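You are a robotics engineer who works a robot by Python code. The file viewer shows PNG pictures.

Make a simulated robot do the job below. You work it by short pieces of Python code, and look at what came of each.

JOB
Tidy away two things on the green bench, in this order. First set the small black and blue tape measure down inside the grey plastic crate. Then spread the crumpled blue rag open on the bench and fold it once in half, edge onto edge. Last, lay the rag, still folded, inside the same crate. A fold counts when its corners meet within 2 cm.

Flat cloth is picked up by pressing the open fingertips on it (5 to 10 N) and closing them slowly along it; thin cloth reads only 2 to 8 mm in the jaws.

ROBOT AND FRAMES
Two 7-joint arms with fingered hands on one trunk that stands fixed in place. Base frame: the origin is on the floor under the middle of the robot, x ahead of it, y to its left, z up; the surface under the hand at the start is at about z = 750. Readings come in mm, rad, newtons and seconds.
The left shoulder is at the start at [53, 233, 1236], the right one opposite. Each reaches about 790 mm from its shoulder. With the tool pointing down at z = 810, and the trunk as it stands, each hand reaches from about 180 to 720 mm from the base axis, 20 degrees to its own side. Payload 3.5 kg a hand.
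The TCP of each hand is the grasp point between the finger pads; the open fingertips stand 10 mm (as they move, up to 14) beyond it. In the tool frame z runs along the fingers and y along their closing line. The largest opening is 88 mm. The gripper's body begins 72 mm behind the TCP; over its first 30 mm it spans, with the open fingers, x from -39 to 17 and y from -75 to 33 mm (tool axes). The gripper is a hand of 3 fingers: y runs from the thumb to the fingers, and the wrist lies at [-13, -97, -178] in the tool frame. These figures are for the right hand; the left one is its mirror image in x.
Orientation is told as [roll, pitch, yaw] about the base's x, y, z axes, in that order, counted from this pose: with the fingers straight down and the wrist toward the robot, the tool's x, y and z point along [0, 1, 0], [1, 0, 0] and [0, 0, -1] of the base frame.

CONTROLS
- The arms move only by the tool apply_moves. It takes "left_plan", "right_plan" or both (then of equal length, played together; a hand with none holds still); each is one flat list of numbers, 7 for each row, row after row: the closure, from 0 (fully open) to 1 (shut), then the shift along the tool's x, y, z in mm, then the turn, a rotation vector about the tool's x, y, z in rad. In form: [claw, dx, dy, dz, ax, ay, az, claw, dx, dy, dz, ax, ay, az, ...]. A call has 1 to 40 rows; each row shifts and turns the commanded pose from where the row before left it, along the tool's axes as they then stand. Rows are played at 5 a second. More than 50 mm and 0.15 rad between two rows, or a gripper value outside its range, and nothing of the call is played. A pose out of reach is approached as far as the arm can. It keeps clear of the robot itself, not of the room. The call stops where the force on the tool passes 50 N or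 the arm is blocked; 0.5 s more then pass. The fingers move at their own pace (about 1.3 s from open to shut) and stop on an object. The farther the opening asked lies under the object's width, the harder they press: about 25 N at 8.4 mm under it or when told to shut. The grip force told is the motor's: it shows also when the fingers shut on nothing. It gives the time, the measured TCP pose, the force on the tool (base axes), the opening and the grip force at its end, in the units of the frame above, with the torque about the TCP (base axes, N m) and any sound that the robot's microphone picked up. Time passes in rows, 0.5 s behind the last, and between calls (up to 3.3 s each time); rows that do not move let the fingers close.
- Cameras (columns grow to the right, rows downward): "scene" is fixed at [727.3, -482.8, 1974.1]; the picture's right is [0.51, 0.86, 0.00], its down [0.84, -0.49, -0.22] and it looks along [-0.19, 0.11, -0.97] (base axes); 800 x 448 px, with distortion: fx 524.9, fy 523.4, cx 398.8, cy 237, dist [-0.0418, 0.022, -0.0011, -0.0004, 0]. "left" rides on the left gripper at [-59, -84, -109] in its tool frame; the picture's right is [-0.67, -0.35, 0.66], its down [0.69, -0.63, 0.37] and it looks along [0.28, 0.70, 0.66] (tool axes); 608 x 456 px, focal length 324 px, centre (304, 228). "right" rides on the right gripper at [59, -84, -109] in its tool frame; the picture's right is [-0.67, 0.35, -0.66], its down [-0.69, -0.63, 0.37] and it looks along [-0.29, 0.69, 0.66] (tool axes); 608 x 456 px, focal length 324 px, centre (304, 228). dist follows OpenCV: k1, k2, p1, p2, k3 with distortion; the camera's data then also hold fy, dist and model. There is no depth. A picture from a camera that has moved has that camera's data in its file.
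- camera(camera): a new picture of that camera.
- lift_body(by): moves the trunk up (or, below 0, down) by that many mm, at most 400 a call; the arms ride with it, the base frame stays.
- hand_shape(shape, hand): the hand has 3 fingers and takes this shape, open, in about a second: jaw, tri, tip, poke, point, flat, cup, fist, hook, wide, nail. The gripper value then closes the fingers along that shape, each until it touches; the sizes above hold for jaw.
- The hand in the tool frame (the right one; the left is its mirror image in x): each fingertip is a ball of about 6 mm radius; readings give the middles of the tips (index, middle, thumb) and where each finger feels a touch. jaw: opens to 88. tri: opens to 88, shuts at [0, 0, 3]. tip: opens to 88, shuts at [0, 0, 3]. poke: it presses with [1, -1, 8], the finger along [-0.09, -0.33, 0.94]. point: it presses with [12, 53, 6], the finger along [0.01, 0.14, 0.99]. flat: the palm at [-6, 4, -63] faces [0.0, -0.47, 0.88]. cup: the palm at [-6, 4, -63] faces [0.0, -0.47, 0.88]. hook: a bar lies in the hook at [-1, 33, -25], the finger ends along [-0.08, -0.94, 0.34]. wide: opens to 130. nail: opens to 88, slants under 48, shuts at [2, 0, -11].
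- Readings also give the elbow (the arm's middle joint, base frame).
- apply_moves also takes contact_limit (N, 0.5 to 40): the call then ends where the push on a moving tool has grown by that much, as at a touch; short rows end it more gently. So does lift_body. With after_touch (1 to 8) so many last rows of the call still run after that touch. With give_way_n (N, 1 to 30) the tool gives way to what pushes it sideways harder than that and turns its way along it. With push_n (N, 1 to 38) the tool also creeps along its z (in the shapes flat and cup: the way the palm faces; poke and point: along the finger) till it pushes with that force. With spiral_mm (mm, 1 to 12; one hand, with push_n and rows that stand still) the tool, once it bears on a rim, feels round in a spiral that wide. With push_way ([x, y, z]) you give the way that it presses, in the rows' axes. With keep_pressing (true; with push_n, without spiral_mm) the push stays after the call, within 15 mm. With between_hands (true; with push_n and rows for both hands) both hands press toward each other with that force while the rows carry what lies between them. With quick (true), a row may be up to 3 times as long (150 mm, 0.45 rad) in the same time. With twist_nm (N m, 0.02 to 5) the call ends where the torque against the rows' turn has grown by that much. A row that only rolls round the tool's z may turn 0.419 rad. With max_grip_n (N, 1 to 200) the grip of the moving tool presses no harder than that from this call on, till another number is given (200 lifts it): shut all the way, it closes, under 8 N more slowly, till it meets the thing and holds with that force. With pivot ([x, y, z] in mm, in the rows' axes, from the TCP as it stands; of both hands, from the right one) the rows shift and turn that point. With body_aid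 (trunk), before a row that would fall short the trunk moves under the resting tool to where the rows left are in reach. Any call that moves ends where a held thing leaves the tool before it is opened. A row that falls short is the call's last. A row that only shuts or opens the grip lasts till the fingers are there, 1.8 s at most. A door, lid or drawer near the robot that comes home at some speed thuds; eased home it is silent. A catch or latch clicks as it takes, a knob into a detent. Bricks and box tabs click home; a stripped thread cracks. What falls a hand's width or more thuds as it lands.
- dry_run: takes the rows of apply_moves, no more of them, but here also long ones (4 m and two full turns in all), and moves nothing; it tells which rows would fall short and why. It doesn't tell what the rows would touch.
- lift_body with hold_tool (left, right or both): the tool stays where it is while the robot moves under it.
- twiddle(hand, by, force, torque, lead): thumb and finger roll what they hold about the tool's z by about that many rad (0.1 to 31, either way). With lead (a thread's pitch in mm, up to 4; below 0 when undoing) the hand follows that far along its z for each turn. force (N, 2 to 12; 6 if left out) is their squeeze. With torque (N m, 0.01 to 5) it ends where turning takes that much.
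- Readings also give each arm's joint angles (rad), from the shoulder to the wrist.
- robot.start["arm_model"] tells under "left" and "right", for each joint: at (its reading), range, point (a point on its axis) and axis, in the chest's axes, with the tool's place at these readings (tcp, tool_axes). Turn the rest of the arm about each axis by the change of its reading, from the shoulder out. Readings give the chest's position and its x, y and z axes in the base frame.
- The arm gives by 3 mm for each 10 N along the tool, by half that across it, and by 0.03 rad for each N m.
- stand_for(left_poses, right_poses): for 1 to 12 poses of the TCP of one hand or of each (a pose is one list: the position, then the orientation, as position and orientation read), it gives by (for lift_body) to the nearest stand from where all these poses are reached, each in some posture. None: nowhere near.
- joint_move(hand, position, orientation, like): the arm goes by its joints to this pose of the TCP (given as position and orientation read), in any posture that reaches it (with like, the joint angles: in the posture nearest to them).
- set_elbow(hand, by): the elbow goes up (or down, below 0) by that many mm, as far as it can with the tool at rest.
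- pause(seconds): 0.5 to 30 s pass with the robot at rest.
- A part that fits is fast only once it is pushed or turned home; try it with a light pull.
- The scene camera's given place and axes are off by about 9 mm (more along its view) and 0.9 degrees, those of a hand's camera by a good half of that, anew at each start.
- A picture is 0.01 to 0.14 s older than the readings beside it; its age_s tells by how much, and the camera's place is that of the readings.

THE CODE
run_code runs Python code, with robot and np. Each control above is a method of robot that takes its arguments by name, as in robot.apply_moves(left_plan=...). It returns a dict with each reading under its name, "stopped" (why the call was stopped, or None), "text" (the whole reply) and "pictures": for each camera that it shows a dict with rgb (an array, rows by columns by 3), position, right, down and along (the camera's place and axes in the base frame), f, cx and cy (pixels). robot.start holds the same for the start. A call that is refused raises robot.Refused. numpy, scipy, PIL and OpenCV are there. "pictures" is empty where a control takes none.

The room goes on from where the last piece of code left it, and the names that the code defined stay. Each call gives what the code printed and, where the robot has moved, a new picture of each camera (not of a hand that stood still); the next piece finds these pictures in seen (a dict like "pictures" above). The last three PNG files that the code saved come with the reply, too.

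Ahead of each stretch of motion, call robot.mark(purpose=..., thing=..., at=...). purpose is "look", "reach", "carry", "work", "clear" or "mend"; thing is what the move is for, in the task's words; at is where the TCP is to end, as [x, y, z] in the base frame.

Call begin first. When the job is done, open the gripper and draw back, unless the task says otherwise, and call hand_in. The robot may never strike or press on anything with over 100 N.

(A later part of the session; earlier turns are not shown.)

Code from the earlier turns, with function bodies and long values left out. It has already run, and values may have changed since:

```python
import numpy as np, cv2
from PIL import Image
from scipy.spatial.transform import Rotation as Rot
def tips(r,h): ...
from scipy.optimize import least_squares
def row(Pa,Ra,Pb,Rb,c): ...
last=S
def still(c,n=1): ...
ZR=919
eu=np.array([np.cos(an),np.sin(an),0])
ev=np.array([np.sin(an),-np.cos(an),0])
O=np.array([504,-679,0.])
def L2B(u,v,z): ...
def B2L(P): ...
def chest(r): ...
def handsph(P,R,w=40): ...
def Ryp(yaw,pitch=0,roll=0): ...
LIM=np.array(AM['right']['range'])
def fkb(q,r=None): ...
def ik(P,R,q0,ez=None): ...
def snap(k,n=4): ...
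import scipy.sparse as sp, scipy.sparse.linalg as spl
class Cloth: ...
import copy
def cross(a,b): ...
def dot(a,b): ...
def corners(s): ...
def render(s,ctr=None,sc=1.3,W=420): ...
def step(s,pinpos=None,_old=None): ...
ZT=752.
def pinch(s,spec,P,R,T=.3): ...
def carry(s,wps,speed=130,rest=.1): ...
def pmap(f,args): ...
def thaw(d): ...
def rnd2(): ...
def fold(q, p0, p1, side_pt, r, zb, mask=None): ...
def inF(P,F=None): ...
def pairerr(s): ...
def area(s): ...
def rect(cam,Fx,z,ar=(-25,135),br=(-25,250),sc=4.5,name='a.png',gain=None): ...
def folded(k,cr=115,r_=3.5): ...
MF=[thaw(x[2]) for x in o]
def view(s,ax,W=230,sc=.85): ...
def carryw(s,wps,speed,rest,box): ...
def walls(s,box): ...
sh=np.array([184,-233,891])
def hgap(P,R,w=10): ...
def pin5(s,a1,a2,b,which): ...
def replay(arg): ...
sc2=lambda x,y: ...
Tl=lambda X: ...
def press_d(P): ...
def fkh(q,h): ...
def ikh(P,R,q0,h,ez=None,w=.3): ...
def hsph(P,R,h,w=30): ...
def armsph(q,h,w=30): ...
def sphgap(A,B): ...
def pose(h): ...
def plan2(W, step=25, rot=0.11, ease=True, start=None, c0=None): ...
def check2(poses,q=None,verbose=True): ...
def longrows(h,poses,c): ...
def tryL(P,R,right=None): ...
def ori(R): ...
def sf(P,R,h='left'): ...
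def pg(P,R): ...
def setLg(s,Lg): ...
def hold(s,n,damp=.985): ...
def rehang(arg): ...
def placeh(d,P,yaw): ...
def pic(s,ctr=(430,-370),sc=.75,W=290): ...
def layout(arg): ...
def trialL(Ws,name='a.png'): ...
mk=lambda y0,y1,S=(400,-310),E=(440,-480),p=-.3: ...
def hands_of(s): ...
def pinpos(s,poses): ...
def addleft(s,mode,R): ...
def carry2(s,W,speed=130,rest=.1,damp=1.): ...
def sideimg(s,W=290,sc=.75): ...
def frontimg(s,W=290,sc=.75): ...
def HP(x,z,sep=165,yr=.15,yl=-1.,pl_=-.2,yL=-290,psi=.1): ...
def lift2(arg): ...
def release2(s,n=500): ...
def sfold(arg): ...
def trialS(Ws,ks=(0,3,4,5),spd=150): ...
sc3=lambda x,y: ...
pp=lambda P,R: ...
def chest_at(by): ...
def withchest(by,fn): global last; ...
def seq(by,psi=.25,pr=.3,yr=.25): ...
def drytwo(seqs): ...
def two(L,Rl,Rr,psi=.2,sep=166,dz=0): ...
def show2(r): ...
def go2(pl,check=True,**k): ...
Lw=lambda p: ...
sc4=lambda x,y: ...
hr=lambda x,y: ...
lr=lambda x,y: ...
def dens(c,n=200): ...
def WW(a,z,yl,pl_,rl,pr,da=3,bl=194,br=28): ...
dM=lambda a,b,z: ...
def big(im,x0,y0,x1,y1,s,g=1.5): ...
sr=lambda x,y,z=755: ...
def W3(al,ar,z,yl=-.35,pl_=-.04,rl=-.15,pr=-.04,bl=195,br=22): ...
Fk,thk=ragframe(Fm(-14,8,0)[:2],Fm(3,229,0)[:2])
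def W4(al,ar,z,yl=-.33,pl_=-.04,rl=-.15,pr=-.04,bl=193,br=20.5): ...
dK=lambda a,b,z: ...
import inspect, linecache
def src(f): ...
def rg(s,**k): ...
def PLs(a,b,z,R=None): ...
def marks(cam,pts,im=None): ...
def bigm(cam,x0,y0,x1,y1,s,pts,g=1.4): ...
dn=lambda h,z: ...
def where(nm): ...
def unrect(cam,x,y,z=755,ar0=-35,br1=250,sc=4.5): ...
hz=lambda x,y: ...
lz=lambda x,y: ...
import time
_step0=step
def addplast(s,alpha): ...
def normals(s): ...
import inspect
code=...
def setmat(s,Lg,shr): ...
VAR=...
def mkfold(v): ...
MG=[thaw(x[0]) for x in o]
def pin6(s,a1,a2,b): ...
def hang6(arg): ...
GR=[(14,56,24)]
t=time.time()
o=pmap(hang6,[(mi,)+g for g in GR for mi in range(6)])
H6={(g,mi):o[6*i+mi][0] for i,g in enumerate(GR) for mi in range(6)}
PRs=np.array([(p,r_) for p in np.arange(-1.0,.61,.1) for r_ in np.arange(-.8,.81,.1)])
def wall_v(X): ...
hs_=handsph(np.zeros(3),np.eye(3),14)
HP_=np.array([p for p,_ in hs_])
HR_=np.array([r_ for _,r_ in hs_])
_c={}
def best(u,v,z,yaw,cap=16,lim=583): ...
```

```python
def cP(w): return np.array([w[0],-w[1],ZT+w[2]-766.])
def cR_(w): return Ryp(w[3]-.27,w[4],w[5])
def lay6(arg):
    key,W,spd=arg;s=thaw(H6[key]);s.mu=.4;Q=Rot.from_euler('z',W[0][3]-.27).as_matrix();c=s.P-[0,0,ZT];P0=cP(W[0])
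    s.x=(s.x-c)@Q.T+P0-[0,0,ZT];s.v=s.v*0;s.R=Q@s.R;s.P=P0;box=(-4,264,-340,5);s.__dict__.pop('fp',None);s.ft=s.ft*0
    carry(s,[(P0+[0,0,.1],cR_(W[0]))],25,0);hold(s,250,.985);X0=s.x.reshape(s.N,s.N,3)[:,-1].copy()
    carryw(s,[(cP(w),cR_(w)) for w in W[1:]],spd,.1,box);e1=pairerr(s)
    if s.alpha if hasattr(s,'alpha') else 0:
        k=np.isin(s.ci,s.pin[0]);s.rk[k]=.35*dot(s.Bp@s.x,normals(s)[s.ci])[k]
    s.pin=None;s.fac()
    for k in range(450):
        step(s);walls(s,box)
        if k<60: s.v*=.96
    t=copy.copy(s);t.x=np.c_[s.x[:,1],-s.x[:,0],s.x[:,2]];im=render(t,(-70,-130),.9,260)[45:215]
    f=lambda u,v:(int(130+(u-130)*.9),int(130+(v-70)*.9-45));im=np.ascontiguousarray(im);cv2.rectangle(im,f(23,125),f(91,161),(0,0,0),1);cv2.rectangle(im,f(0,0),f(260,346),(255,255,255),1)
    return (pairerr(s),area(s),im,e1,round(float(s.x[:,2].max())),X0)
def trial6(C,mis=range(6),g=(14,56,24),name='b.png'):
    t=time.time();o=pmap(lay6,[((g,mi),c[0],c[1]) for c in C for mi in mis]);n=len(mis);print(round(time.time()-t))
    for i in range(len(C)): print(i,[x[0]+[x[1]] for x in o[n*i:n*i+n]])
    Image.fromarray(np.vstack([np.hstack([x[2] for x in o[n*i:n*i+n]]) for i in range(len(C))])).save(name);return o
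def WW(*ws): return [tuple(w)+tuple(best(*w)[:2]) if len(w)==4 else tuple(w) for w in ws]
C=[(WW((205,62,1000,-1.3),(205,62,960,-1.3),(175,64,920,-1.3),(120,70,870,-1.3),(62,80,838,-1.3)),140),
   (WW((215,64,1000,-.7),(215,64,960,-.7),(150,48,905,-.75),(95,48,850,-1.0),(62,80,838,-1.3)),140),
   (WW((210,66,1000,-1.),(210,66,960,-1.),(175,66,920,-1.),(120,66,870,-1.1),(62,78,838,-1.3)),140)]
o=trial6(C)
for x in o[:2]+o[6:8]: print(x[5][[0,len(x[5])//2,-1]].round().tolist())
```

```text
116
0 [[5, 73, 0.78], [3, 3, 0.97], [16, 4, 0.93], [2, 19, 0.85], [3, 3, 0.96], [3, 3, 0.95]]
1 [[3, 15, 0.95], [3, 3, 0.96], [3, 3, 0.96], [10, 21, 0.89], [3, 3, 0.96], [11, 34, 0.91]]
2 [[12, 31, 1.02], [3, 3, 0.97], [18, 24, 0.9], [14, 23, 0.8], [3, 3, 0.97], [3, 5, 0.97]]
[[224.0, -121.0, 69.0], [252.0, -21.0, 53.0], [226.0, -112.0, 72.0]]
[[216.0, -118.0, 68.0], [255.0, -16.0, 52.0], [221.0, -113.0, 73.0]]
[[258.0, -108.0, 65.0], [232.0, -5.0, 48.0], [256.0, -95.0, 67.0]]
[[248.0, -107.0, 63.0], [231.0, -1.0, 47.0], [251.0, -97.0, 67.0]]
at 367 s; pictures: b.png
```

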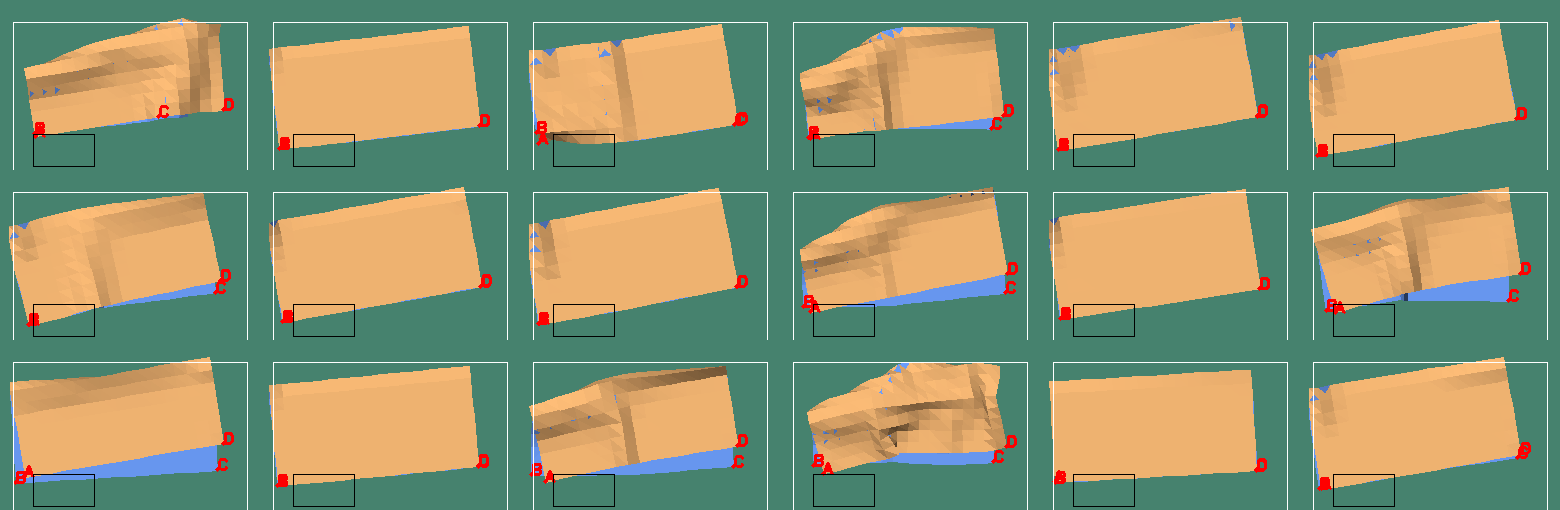

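```python
C=[(WW((225,62,1000,-1.3),(225,62,965,-1.3),(175,66,937,-1.3),(110,72,895,-1.3),(62,80,840,-1.3)),140),
   (WW((225,62,1000,-1.3),(225,62,965,-1.3),(175,66,937,-1.3),(110,72,895,-1.3),(62,80,840,-1.3)),240),
   (WW((225,58,1000,-1.1),(225,58,965,-1.1),(175,66,937,-1.15),(110,78,895,-1.25),(62,88,840,-1.3)),200),
   (WW((225,66,1000,-1.5),(225,66,965,-1.5),(175,66,937,-1.5),(110,70,895,-1.5),(62,76,840,-1.4)),200),
   (WW((228,64,1000,-.7),(228,64,965,-.7),(170,50,932,-.75),(100,52,880,-1.0),(62,82,838,-1.3)),200)]
o=trial6(C,mis=(0,2,3,5))
```

```text
173
0 [[3, 3, 0.88], [6, 4, 0.79], [5, 2, 0.84], [3, 3, 0.89]]
1 [[3, 3, 0.83], [3, 4, 0.83], [15, 9, 0.78], [4, 3, 0.83]]
2 [[3, 3, 0.85], [4, 3, 0.84], [6, 7, 0.83], [4, 3, 0.83]]
3 [[5, 3, 0.85], [3, 4, 0.83], [18, 6, 0.7], [6, 3, 0.84]]
4 [[5, 31, 0.89], [15, 15, 0.85], [15, 3, 0.88], [12, 30, 0.91]]
at 367 s; pictures: b.png
```

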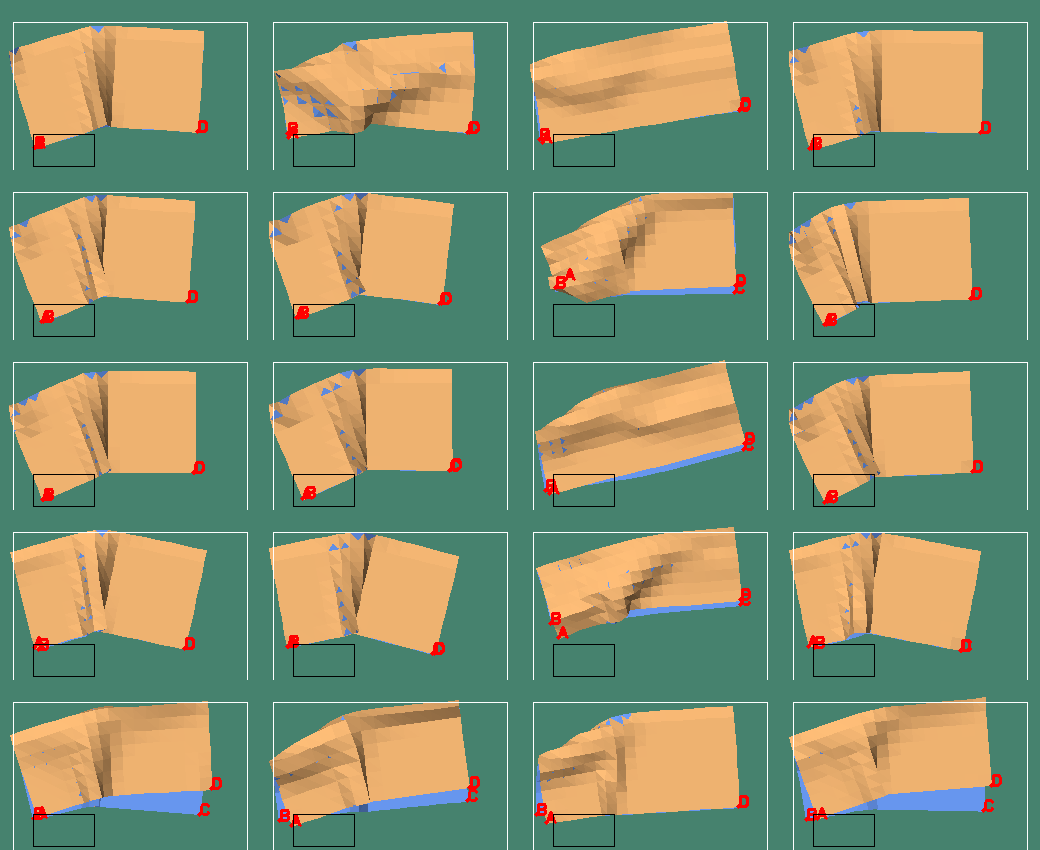

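```python
for f in [ik,fkb,ikh,fkh,armsph]: src(f)
print(robot.start['arm_model']['right']['range'])
print([k for k in last if 'chest' in k or 'trunk' in k]);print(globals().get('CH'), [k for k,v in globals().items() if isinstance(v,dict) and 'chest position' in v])
```

```text
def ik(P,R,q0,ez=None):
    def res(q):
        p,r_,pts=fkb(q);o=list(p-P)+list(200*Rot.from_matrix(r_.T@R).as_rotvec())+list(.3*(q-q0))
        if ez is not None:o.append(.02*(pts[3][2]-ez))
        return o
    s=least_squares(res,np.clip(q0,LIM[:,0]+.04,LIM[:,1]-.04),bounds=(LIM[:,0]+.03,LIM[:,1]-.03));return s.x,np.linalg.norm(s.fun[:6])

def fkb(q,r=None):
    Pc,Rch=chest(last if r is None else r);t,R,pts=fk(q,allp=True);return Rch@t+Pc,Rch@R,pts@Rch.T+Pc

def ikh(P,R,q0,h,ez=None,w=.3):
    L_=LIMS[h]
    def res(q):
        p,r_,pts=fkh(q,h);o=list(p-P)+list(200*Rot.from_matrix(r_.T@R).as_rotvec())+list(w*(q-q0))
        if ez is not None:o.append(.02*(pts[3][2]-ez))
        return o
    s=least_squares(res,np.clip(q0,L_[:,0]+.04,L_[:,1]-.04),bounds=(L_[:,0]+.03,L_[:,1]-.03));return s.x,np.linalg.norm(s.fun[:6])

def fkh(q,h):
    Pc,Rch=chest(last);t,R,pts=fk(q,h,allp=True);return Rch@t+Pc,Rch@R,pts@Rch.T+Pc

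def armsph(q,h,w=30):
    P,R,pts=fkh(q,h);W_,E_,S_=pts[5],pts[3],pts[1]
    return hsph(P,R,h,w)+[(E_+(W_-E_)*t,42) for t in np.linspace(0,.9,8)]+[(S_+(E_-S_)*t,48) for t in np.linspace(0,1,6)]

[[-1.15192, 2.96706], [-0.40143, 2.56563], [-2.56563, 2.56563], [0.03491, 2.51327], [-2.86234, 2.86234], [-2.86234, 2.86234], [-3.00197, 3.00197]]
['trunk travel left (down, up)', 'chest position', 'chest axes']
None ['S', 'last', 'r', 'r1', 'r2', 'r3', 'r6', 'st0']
at 367 s; pictures: none, as the robot has not moved
```

```python
src(chest)
for k in ['S','last','r1','r2','r3','r6','st0']:
    d=globals()[k];print(k,d.get('time'),d['chest position'],d['chest axes'],d['trunk travel left (down, up)'],fkb(np.array(d['right_joint angles']),d)[2][1].round())
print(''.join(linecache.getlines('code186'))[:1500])
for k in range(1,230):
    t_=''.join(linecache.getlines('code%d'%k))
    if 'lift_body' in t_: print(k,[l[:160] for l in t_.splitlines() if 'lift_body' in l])
```

```text
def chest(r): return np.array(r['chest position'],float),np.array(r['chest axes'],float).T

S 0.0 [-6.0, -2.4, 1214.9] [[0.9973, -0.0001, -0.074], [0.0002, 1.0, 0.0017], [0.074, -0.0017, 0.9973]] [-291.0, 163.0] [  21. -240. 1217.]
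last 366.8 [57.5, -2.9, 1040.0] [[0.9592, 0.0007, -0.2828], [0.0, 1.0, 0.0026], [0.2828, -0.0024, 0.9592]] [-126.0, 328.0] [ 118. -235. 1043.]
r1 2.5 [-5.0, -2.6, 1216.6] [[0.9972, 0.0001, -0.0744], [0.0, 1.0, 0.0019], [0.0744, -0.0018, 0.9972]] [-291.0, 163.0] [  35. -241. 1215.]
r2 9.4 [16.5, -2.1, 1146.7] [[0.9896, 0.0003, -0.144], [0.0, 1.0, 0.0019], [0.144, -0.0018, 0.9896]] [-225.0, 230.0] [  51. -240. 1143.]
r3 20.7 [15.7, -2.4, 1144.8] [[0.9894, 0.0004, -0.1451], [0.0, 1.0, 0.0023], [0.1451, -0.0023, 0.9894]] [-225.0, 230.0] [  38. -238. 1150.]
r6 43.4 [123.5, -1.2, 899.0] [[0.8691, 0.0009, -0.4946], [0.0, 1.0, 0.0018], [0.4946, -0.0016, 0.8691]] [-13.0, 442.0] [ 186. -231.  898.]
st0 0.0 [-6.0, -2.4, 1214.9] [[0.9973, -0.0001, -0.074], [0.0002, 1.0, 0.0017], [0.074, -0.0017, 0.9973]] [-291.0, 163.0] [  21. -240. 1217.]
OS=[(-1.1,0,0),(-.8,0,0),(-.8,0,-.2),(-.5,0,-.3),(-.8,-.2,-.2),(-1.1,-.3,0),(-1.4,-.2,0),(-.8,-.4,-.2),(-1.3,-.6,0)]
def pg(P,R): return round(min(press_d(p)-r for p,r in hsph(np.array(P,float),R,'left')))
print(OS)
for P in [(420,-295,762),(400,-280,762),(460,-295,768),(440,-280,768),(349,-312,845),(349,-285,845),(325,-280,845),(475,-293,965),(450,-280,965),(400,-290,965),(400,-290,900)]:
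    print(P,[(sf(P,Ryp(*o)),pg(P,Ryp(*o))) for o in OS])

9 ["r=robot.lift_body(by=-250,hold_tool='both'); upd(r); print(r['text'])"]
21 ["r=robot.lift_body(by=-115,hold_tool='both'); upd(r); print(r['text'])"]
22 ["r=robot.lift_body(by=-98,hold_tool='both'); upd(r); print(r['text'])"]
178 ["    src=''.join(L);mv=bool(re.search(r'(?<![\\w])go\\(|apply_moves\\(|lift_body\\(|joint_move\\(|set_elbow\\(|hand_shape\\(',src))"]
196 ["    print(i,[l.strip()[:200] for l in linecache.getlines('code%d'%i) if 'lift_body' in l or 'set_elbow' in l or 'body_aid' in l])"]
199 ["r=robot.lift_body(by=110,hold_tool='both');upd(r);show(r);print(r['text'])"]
at 367 s; pictures: none, as the robot has not moved
```

```python
def chest_at(tr):
    T=[-291,-225,-126,-13,0];X=[-5.5,16,57.5,123.5,132];Z=[1215.5,1146,1040,899,882];A=np.arcsin([.074,.1445,.2828,.4946,.52])
    a=np.interp(tr,T,A);return {'chest position':[np.interp(tr,T,X),-2,np.interp(tr,T,Z)],'chest axes':[[np.cos(a),0,-np.sin(a)],[0,1,0],[np.sin(a),0,np.cos(a)]]}
def ik3(P,R,q0,ch,ez=None,we=.05):
    def res(q):
        p,r_,pts=fkb(q,ch);o=list(p-P)+list(200*Rot.from_matrix(r_.T@R).as_rotvec())+list(.3*(q-q0))
        if ez is not None:o.append(we*(pts[3][2]-ez))
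        return o
    s=least_squares(res,np.clip(q0,LIM[:,0]+.04,LIM[:,1]-.04),bounds=(LIM[:,0]+.03,LIM[:,1]-.03));pts=fkb(s.x,ch)[2]
    W_,E_=pts[5],pts[3];seg=np.array([E_+(W_-E_)*t for t in np.linspace(0,1,14)]+[pts[1]+(E_-pts[1])*t for t in np.linspace(0,1,8)])
    return s.x,np.linalg.norm(s.fun[:6]),round(wall_v(seg).min()-42),E_.round().astype(int).tolist(),round(np.linalg.norm(W_-pts[1]))
Wt=WW((120,-20,1130,-.75),(150,60,1120,-1.),(200,62,1050,-1.2),(226,62,1000,-1.3),(226,62,965,-1.3),(190,65,940,-1.3),(130,70,885,-1.3),(90,76,855,-1.3),(62,80,838,-1.3))
for tr in (-13,-50,-90):
    ch=chest_at(tr);q=np.array([1.3,1.8,-1.8,1.3,1.,-.5,.5]);print('travel',tr)
    for w in Wt:
        P,R=L2B(*w[:3]),Ryp(*w[3:]);q,e,g,E,d=ik3(P,R,q,ch,1150,.02);print(' ',np.round(w,1).tolist(),round(e,1),'armgap',g,'hand',hgap(P,R,14)[0],E,d,q.round(2).tolist())
```

```text
travel -13
  [120.0, -20.0, 1130.0, -0.8, -0.3, -0.0] 6.3 armgap 280 hand 197 [327, -393, 1080] 590 [-0.2, 2.54, 1.06, 0.21, 2.0, -1.56, 0.6]
  [150.0, 60.0, 1120.0, -1.0, -0.6, 0.1] 8.9 armgap 229 hand 195 [347, -404, 1049] 590 [-0.35, 2.54, 0.59, 0.21, 2.1, -0.99, 0.73]
  [200.0, 62.0, 1050.0, -1.2, -0.5, 0.3] 11.0 armgap 184 hand 131 [370, -400, 1019] 590 [-0.65, 2.54, 1.4, 0.21, 1.45, -1.04, 1.08]
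  [226.0, 62.0, 1000.0, -1.3, -0.5, 0.3] 13.2 armgap 146 hand 76 [378, -405, 995] 589 [-0.81, 2.54, 1.55, 0.32, 1.21, -1.08, 1.37]
  [226.0, 62.0, 965.0, -1.3, -0.4, 0.3] 13.8 armgap 125 hand 49 [381, -407, 986] 589 [-0.86, 2.54, 1.55, 0.31, 1.33, -1.1, 1.36]
  [190.0, 65.0, 940.0, -1.3, -0.3, 0.2] 10.0 armgap 117 hand 46 [381, -408, 985] 590 [-0.87, 2.54, 1.53, 0.23, 1.46, -1.22, 1.27]
  [130.0, 70.0, 885.0, -1.3, -0.1, 0.1] 5.6 armgap 85 hand 20 [369, -427, 976] 590 [-0.77, 2.53, 0.24, 0.22, 2.83, -1.24, 1.08]
  [90.0, 76.0, 855.0, -1.3, -0.0, -0.0] 7.5 armgap 64 hand 18 [360, -440, 967] 590 [-0.83, 2.48, 0.31, 0.22, 2.83, -1.34, 1.02]
  [62.0, 80.0, 838.0, -1.3, -0.0, -0.0] 0.3 armgap 53 hand 12 [340, -451, 990] 585 [-0.64, 2.42, 0.09, 0.45, 2.83, -1.21, 1.0]
travel -50
  [120.0, -20.0, 1130.0, -0.8, -0.3, -0.0] 0.0 armgap 284 hand 197 [269, -463, 1117] 556 [2.94, 1.57, -2.08, 0.88, 1.79, -1.52, 0.93]
  [150.0, 60.0, 1120.0, -1.0, -0.6, 0.1] 0.0 armgap 250 hand 195 [295, -446, 1121] 567 [2.89, 1.45, -2.54, 0.75, 1.61, -0.94, 1.13]
  [200.0, 62.0, 1050.0, -1.2, -0.5, 0.3] 0.0 armgap 197 hand 131 [341, -429, 1097] 575 [2.62, 1.34, -2.54, 0.65, 1.75, -0.86, 1.39]
  [226.0, 62.0, 1000.0, -1.3, -0.5, 0.3] 0.1 armgap 152 hand 76 [375, -411, 1070] 580 [2.43, 1.23, -2.54, 0.57, 1.75, -0.88, 1.59]
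  [226.0, 62.0, 965.0, -1.3, -0.4, 0.3] 0.1 armgap 130 hand 49 [383, -412, 1055] 583 [2.36, 1.21, -2.54, 0.51, 1.94, -0.88, 1.5]
  [190.0, 65.0, 940.0, -1.3, -0.3, 0.2] 0.1 armgap 121 hand 46 [371, -424, 1057] 580 [2.38, 1.27, -2.54, 0.56, 2.02, -0.99, 1.44]
  [130.0, 70.0, 885.0, -1.3, -0.1, 0.1] 0.1 armgap 90 hand 20 [351, -448, 1047] 578 [2.34, 1.37, -2.54, 0.59, 2.22, -1.09, 1.29]
  [90.0, 76.0, 855.0, -1.3, -0.0, -0.0] 0.1 armgap 72 hand 18 [352, -455, 1029] 583 [2.23, 1.38, -2.54, 0.5, 2.4, -1.19, 1.14]
  [62.0, 80.0, 838.0, -1.3, -0.0, -0.0] 0.1 armgap 55 hand 12 [321, -474, 1039] 572 [2.32, 1.51, -2.54, 0.69, 2.22, -1.12, 1.21]
travel -90
  [120.0, -20.0, 1130.0, -0.8, -0.3, -0.0] 0.0 armgap 298 hand 197 [249, -477, 1146] 543 [2.62, 1.62, -1.92, 1.0, 1.71, -1.43, 1.01]
  [150.0, 60.0, 1120.0, -1.0, -0.6, 0.1] 0.0 armgap 256 hand 195 [282, -457, 1148] 561 [2.57, 1.48, -2.3, 0.82, 1.43, -0.91, 1.27]
  [200.0, 62.0, 1050.0, -1.2, -0.5, 0.3] 0.0 armgap 197 hand 131 [339, -424, 1127] 577 [2.36, 1.27, -2.54, 0.62, 1.77, -0.75, 1.47]
  [226.0, 62.0, 1000.0, -1.3, -0.5, 0.3] 0.1 armgap 152 hand 76 [381, -398, 1078] 587 [2.13, 1.1, -2.54, 0.39, 1.9, -0.79, 1.56]
  [226.0, 62.0, 965.0, -1.3, -0.4, 0.3] 1.6 armgap 130 hand 49 [392, -395, 1044] 590 [1.96, 1.08, -2.16, 0.22, 1.87, -0.87, 1.4]
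  [190.0, 65.0, 940.0, -1.3, -0.3, 0.2] 0.3 armgap 121 hand 46 [380, -409, 1056] 589 [2.03, 1.12, -2.54, 0.32, 2.25, -0.92, 1.34]
  [130.0, 70.0, 885.0, -1.3, -0.1, 0.1] 0.3 armgap 90 hand 20 [362, -433, 1049] 588 [1.98, 1.21, -2.54, 0.37, 2.48, -1.02, 1.18]
  [90.0, 76.0, 855.0, -1.3, -0.0, -0.0] 2.8 armgap 70 hand 18 [359, -441, 1017] 590 [1.77, 1.23, -1.99, 0.21, 2.22, -1.22, 1.08]
  [62.0, 80.0, 838.0, -1.3, -0.0, -0.0] 0.1 armgap 55 hand 12 [334, -460, 1050] 583 [1.96, 1.34, -2.54, 0.51, 2.47, -1.01, 1.11]
at 367 s; pictures: none, as the robot has not moved
```

```python
sh=fkb(np.array([2.3,1.3,-2.4,.6,2,-1,1.4]),chest_at(-50))[2][1];print(sh);_best=best
best=lambda u,v,z,y,cap=16,lim=577:_best(u,v,z,y,cap,lim)
C=[(WW((225,62,1000,-1.3),(225,62,962,-1.3),(192,65,936,-1.3),(135,68,882,-1.3),(72,72,840,-1.3)),140),
   (WW((225,60,1000,-1.3),(225,60,958,-1.3),(195,63,930,-1.3),(140,66,868,-1.3),(75,68,835,-1.35)),140),
   (WW((228,62,1000,-1.4),(228,62,962,-1.4),(192,64,936,-1.4),(135,66,882,-1.4),(72,66,840,-1.4)),80),
   (WW((228,62,1000,-1.2),(228,62,962,-1.2),(192,66,936,-1.2),(135,70,882,-1.3),(72,70,840,-1.4)),140)]
for c in C: print(np.round(c[0],1).tolist(),[hgap(L2B(*w[:3]),Ryp(*w[3:]),14)[0] for w in c[0]])
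o=trial6(C,mis=(0,1,2,3,5))
```

```text
[ 163.2 -230.5  952.7]
[[225.0, 62.0, 1000.0, -1.3, -0.5, 0.4], [225.0, 62.0, 962.0, -1.3, -0.4, 0.4], [192.0, 65.0, 936.0, -1.3, -0.3, 0.3], [135.0, 68.0, 882.0, -1.3, -0.1, 0.2], [72.0, 72.0, 840.0, -1.3, 0.1, 0.2]] [76, 48, 41, 17, 11]
[[225.0, 60.0, 1000.0, -1.3, -0.5, 0.3], [225.0, 60.0, 958.0, -1.3, -0.4, 0.4], [195.0, 63.0, 930.0, -1.3, -0.3, 0.3], [140.0, 66.0, 868.0, -1.3, 0.1, 0.5], [75.0, 68.0, 835.0, -1.4, 0.1, 0.1]] [77, 45, 34, 17, 12]
[[228.0, 62.0, 1000.0, -1.4, -0.5, 0.4], [228.0, 62.0, 962.0, -1.4, -0.5, 0.4], [192.0, 64.0, 936.0, -1.4, -0.3, 0.3], [135.0, 66.0, 882.0, -1.4, -0.0, 0.3], [72.0, 66.0, 840.0, -1.4, 0.1, 0.1]] [75, 44, 40, 20, 11]
[[228.0, 62.0, 1000.0, -1.2, -0.5, 0.3], [228.0, 62.0, 962.0, -1.2, -0.5, 0.2], [192.0, 66.0, 936.0, -1.2, -0.3, 0.2], [135.0, 70.0, 882.0, -1.3, -0.1, 0.2], [72.0, 70.0, 840.0, -1.4, 0.1, 0.2]] [76, 46, 43, 19, 13]
179
0 [[3, 3, 0.94], [3, 3, 0.97], [3, 3, 0.97], [21, 20, 0.59], [3, 3, 0.96]]
1 [[3, 3, 0.97], [10, 34, 0.89], [22, 3, 0.95], [4, 18, 0.63], [3, 8, 0.97]]
2 [[5, 19, 0.76], [5, 41, 0.85], [3, 5, 0.93], [6, 21, 0.6], [3, 4, 0.97]]
3 [[3, 3, 0.97], [3, 3, 0.97], [20, 3, 0.95], [15, 11, 0.75], [3, 3, 0.97]]
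at 367 s; pictures: b.png
```

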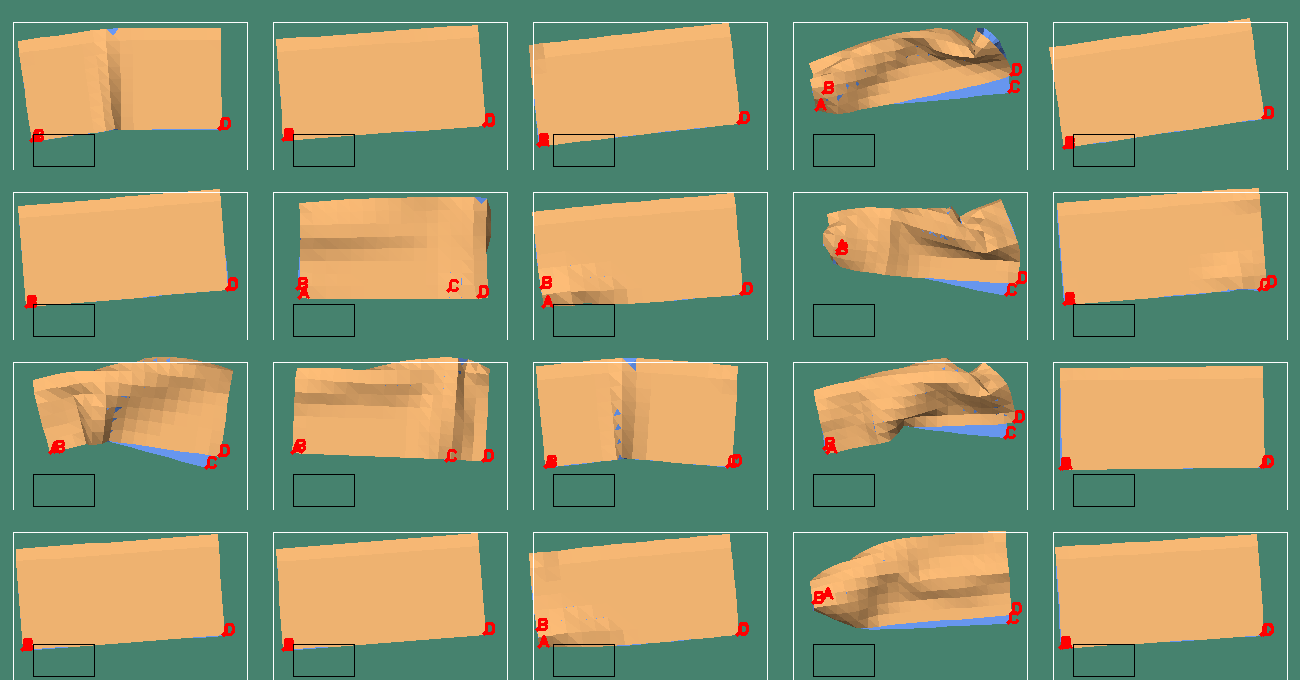

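```python
print(last['right_fingertips'])
ft=np.array(last['right_fingertips']);RG=Ryp(.35,-.03);cR=1-48/130
ag=-2.5+ft[:2,1].mean()
robot.mark(purpose='reach',thing='blue rag',at=[float(x) for x in Fk(ag,23.5,761)])
r=go2(plan2([dict(right=(Fk(ag+1,23.3,783),RG,cR)),dict(right=(Fk(ag,23.5,770),RG,cR))],step=9,ease=False))
print([inF(t_,Fk).tolist() for t_ in tips(last,'right')])
h90=snap('right',4);l90=snap('left',4)
Image.fromarray(np.hstack([bigm(h90,200,210,380,390,5,dn('right',753),1.5),bigm(l90,330,40,510,220,5,dn('right',753),1.3)])).save('a.png')
```

```text
[[4.7, 30.3, 3.5], [-8.7, 30.0, 2.9], [0.5, -29.5, 3.4]]
t 368.1 stopped None
  left P [348.2, -268.2, 819.0] o [-0.202, -0.057, -0.42] F [-0.3, -0.1, 0.9] w 32.1 g 0.0 elbow [377.5, 78.4, 1057.9] q [2.0, -0.03, -1.49, 1.65, 1.28, -1.54, 2.38]
  right P [431.0, -442.8, 770.0] o [-0.002, -0.031, 0.35] F [-0.2, 1.4, 0.3] w 46.7 g 0.2 elbow [112.8, -525.9, 1124.1] q [1.55, 2.05, -1.91, 2.08, 1.82, -0.25, -0.13]
[[-1.3, 28.8, 767.4], [-0.9, 15.4, 768.0], [58.5, 25.0, 765.7]]
at 368 s; pictures: scene, right, a.png
```

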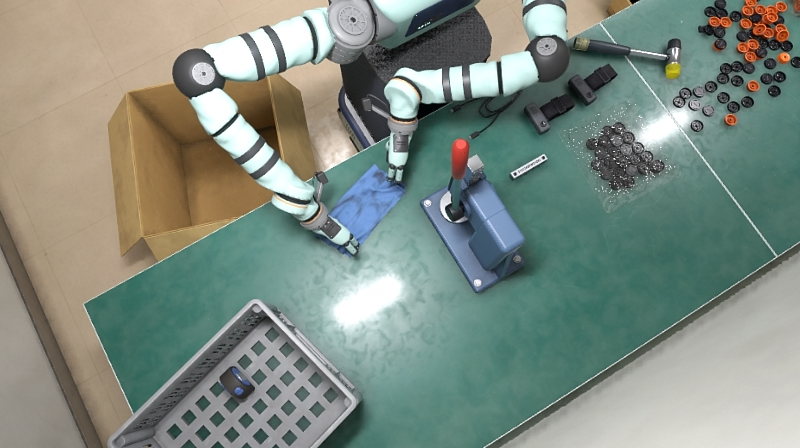

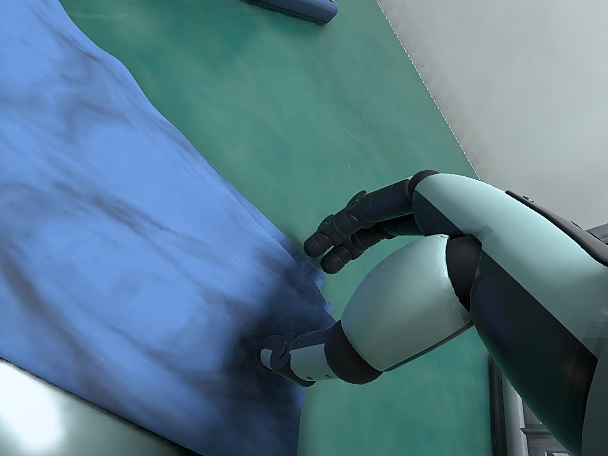

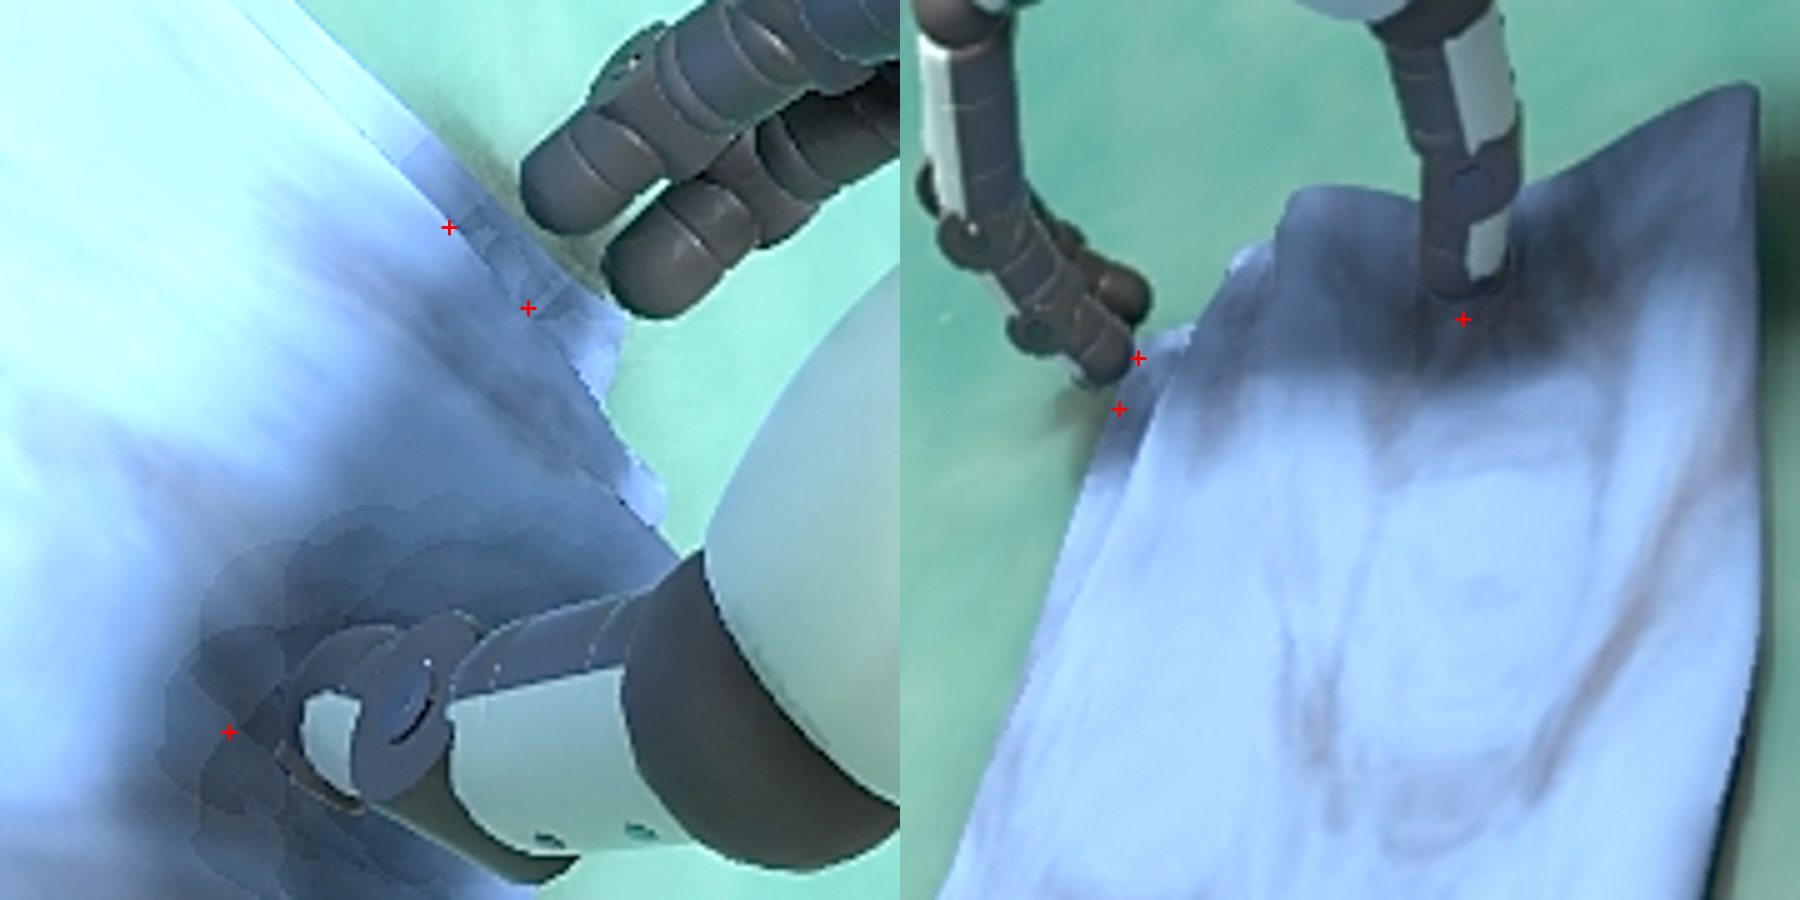

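```python
RG=Ryp(.35,.012);PR,RR=pose('right');P1=PR.copy();P1[2]=757
robot.mark(purpose='reach',thing='blue rag',at=[float(x) for x in Fk(47,23.5,761)])
r=go2(plan2([dict(right=(PR+[0,0,-3],RG,cR)),dict(right=(P1,RG,cR))],step=4,rot=.05,ease=False),contact_limit=3)
print([inF(t_,Fk).tolist() for t_ in tips(last,'right')])
PR,RR=pose('right');assert abs(last['right_orientation'][2]-.35)<.03
yh=RR[:,1]*[1,1,0];rowsR=still(cR,3);b_=(PR,RR)
for w in (44,41,38,35,32,29,26):
    nr=(PR-yh*(46.7-w)/2*1.15,RR);rowsR+=row(*b_,*nr,1-w/130);b_=nr
r=go2(dict(right_plan=[float(x) for x in rowsR]),push_n=7,max_grip_n=14)
print([inF(t_,Fk).tolist() for t_ in tips(last,'right')],last['right_fingertips'])
h91=snap('right',4);l91=snap('left',4);s91=snap('scene',6)
Image.fromarray(np.hstack([big(h91['rgb'],200,210,380,390,5,1.5),big(l91['rgb'],330,40,510,220,5,1.3)])).save('a.png')
rect(s91,Fk,755,ar=(-35,125),name='b.png')
```

```text
t 369.6 stopped stopped in row 4 (right hand): the force on the tool changed by as much as was asked; the commanded pose now lies on the row's line, as far along as the tool got
  left P [348.1, -268.1, 818.9] o [-0.202, -0.057, -0.42] F [-0.5, 1.1, -0.9] w 32.1 g 0.0 elbow [376.3, 79.1, 1054.6] q [2.0, -0.03, -1.49, 1.65, 1.28, -1.54, 2.38]
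  right P [431.9, -444.1, 760.3] o [0.004, 0.007, 0.349] F [-0.8, -0.5, 1.3] w 47.4 g 0.1 elbow [124.2, -527.0, 1126.2] q [1.53, 2.01, -1.9, 2.05, 1.8, -0.28, -0.08]
[[-1.6, 27.3, 756.6], [-0.3, 13.8, 757.0], [60.9, 23.2, 757.4]]
t 372.1 stopped None
  left P [348.0, -267.9, 819.0] o [-0.202, -0.057, -0.42] F [-0.5, -0.8, -0.5] w 32.1 g 0.1 elbow [377.0, 77.4, 1052.8] q [2.0, -0.03, -1.49, 1.65, 1.28, -1.54, 2.38]
  right P [422.3, -446.9, 760.0] o [0.004, 0.003, 0.351] F [1.6, 0.4, 8.9] w 26.3 g 0.0 elbow [115.1, -525.3, 1126.9] q [1.52, 2.04, -1.91, 2.07, 1.84, -0.26, -0.14]
[[18.7, 27.7, 755.9], [19.2, 14.4, 756.2], [60.5, 24.1, 757.0]] [[4.3, 20.0, 4.1], [-9.0, 19.5, 3.7], [0.4, -21.8, 3.1]]
at 372 s; pictures: scene, right, a.png, b.png
```

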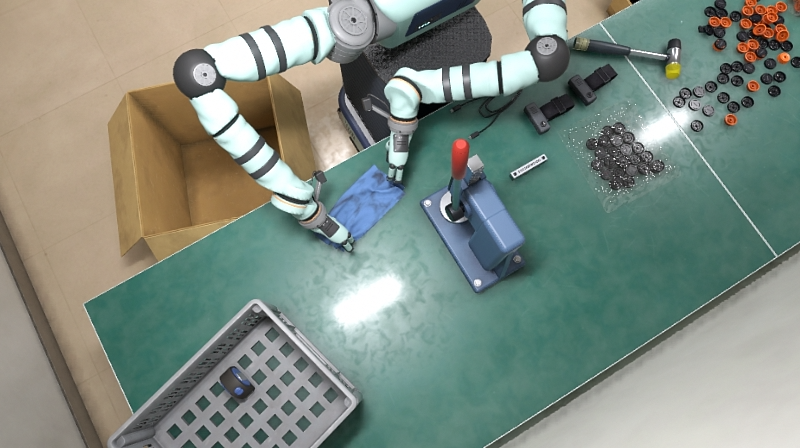

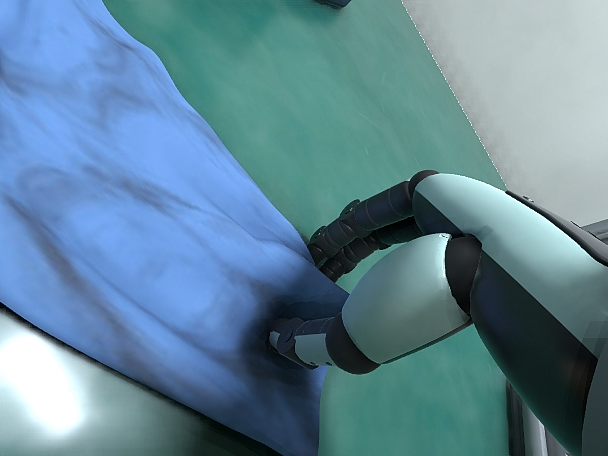

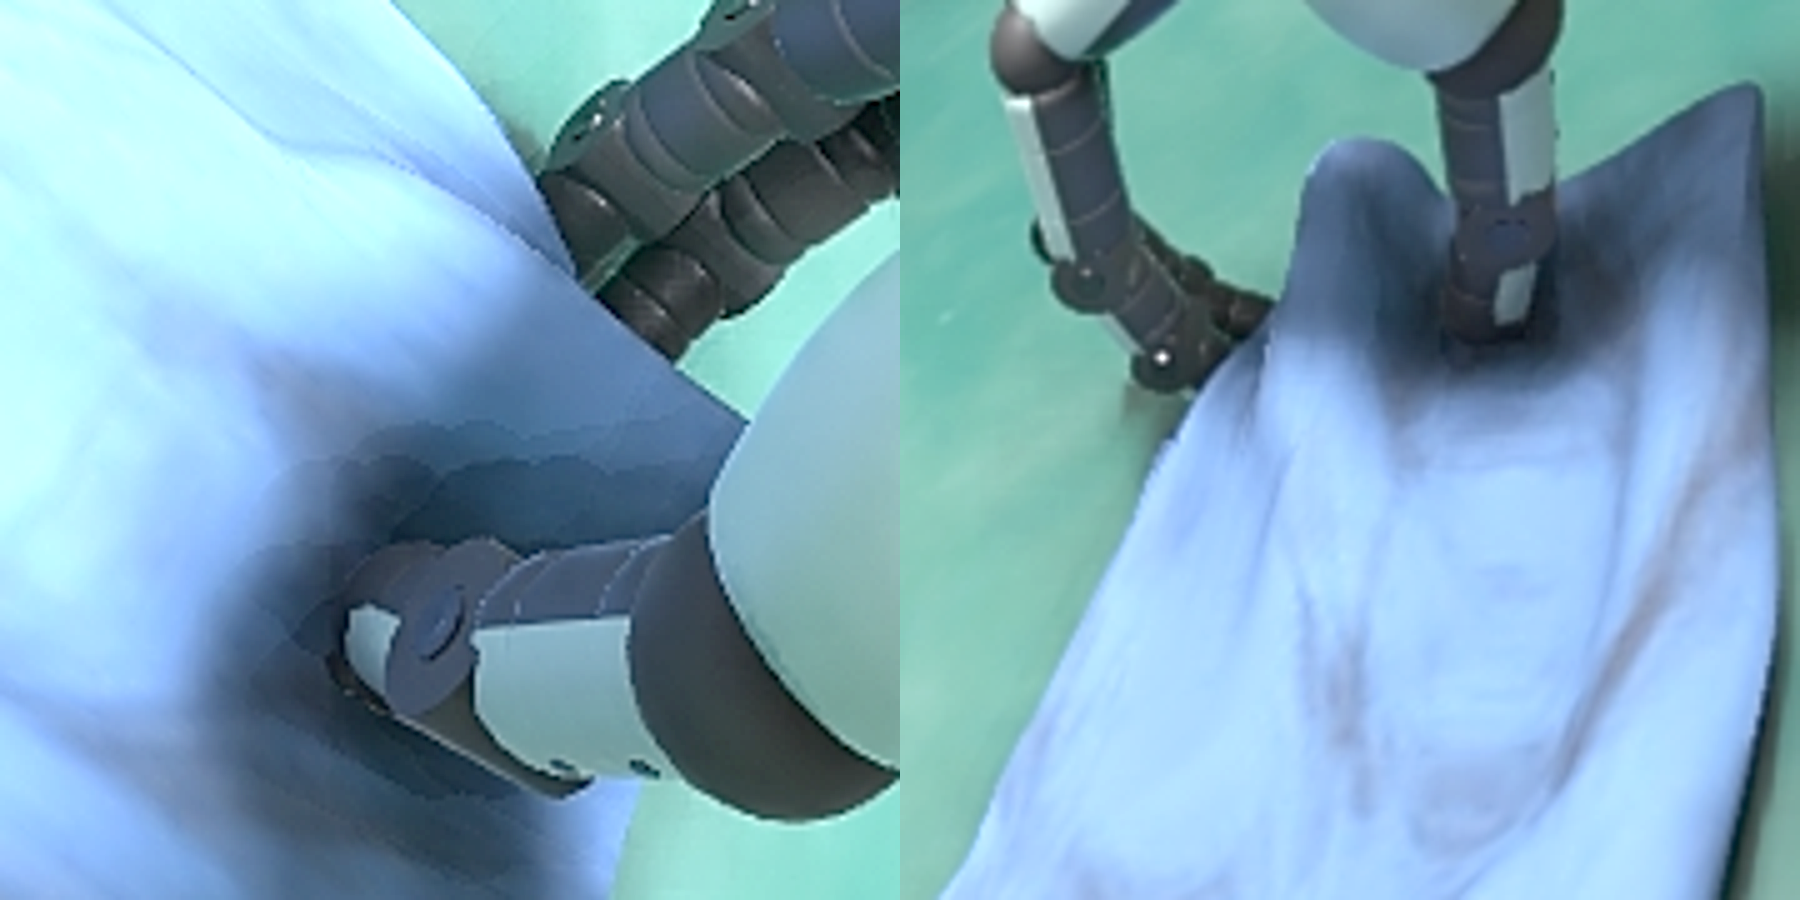

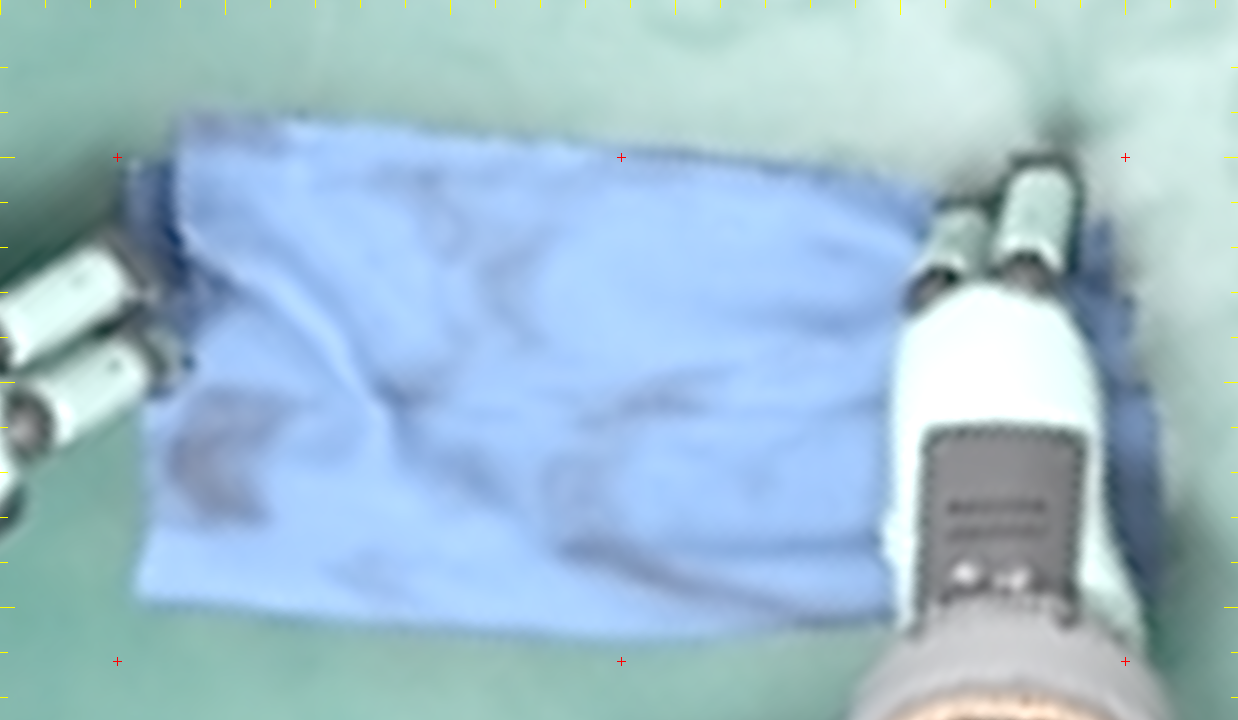

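```python
PR,RR=pose('right');rowsR=still(1-26/130,1);b_=(PR,RR)
for w,d_ in ((23,1.7),(20,3.4),(17,5.1),(14,6.8),(11,8.3),(8,9),(4,9.3),(0,9.3)):
    nr=(PR-yh*d_,RR);rowsR+=row(*b_,*nr,1-w/130);b_=nr
rowsR+=still(1.,2)
r=go2(dict(right_plan=[float(x) for x in rowsR]),push_n=6,max_grip_n=14)
print([inF(t_,Fk).tolist() for t_ in tips(last,'right')],last['right_fingertips'])
h92=snap('right',4);l92=snap('left',4);s92=snap('scene',6)
Image.fromarray(np.hstack([big(h92['rgb'],200,210,380,390,5,1.5),big(l92['rgb'],330,40,510,220,5,1.3)])).save('a.png')
rect(s92,Fk,755,ar=(-35,125),name='b.png')
```

```text
t 374.8 stopped None
  left P [347.9, -267.6, 819.2] o [-0.202, -0.057, -0.42] F [-0.2, -0.6, 0.1] w 32.1 g 0.0 elbow [377.0, 77.4, 1052.8] q [2.0, -0.03, -1.49, 1.65, 1.28, -1.54, 2.38]
  right P [412.9, -449.2, 758.9] o [0.005, 0.003, 0.351] F [-0.3, 1.2, 8.8] w 7.1 g 14.1 elbow [109.1, -524.4, 1128.6] q [1.52, 2.07, -1.93, 2.08, 1.88, -0.25, -0.21]
[[40.1, 29.1, 756.4], [41.7, 15.5, 756.7], [53.4, 25.8, 757.7]] [[4.5, 8.2, 2.5], [-9.1, 6.6, 2.1], [1.1, -5.1, 1.2]]
at 375 s; pictures: scene, right, a.png, b.png
```

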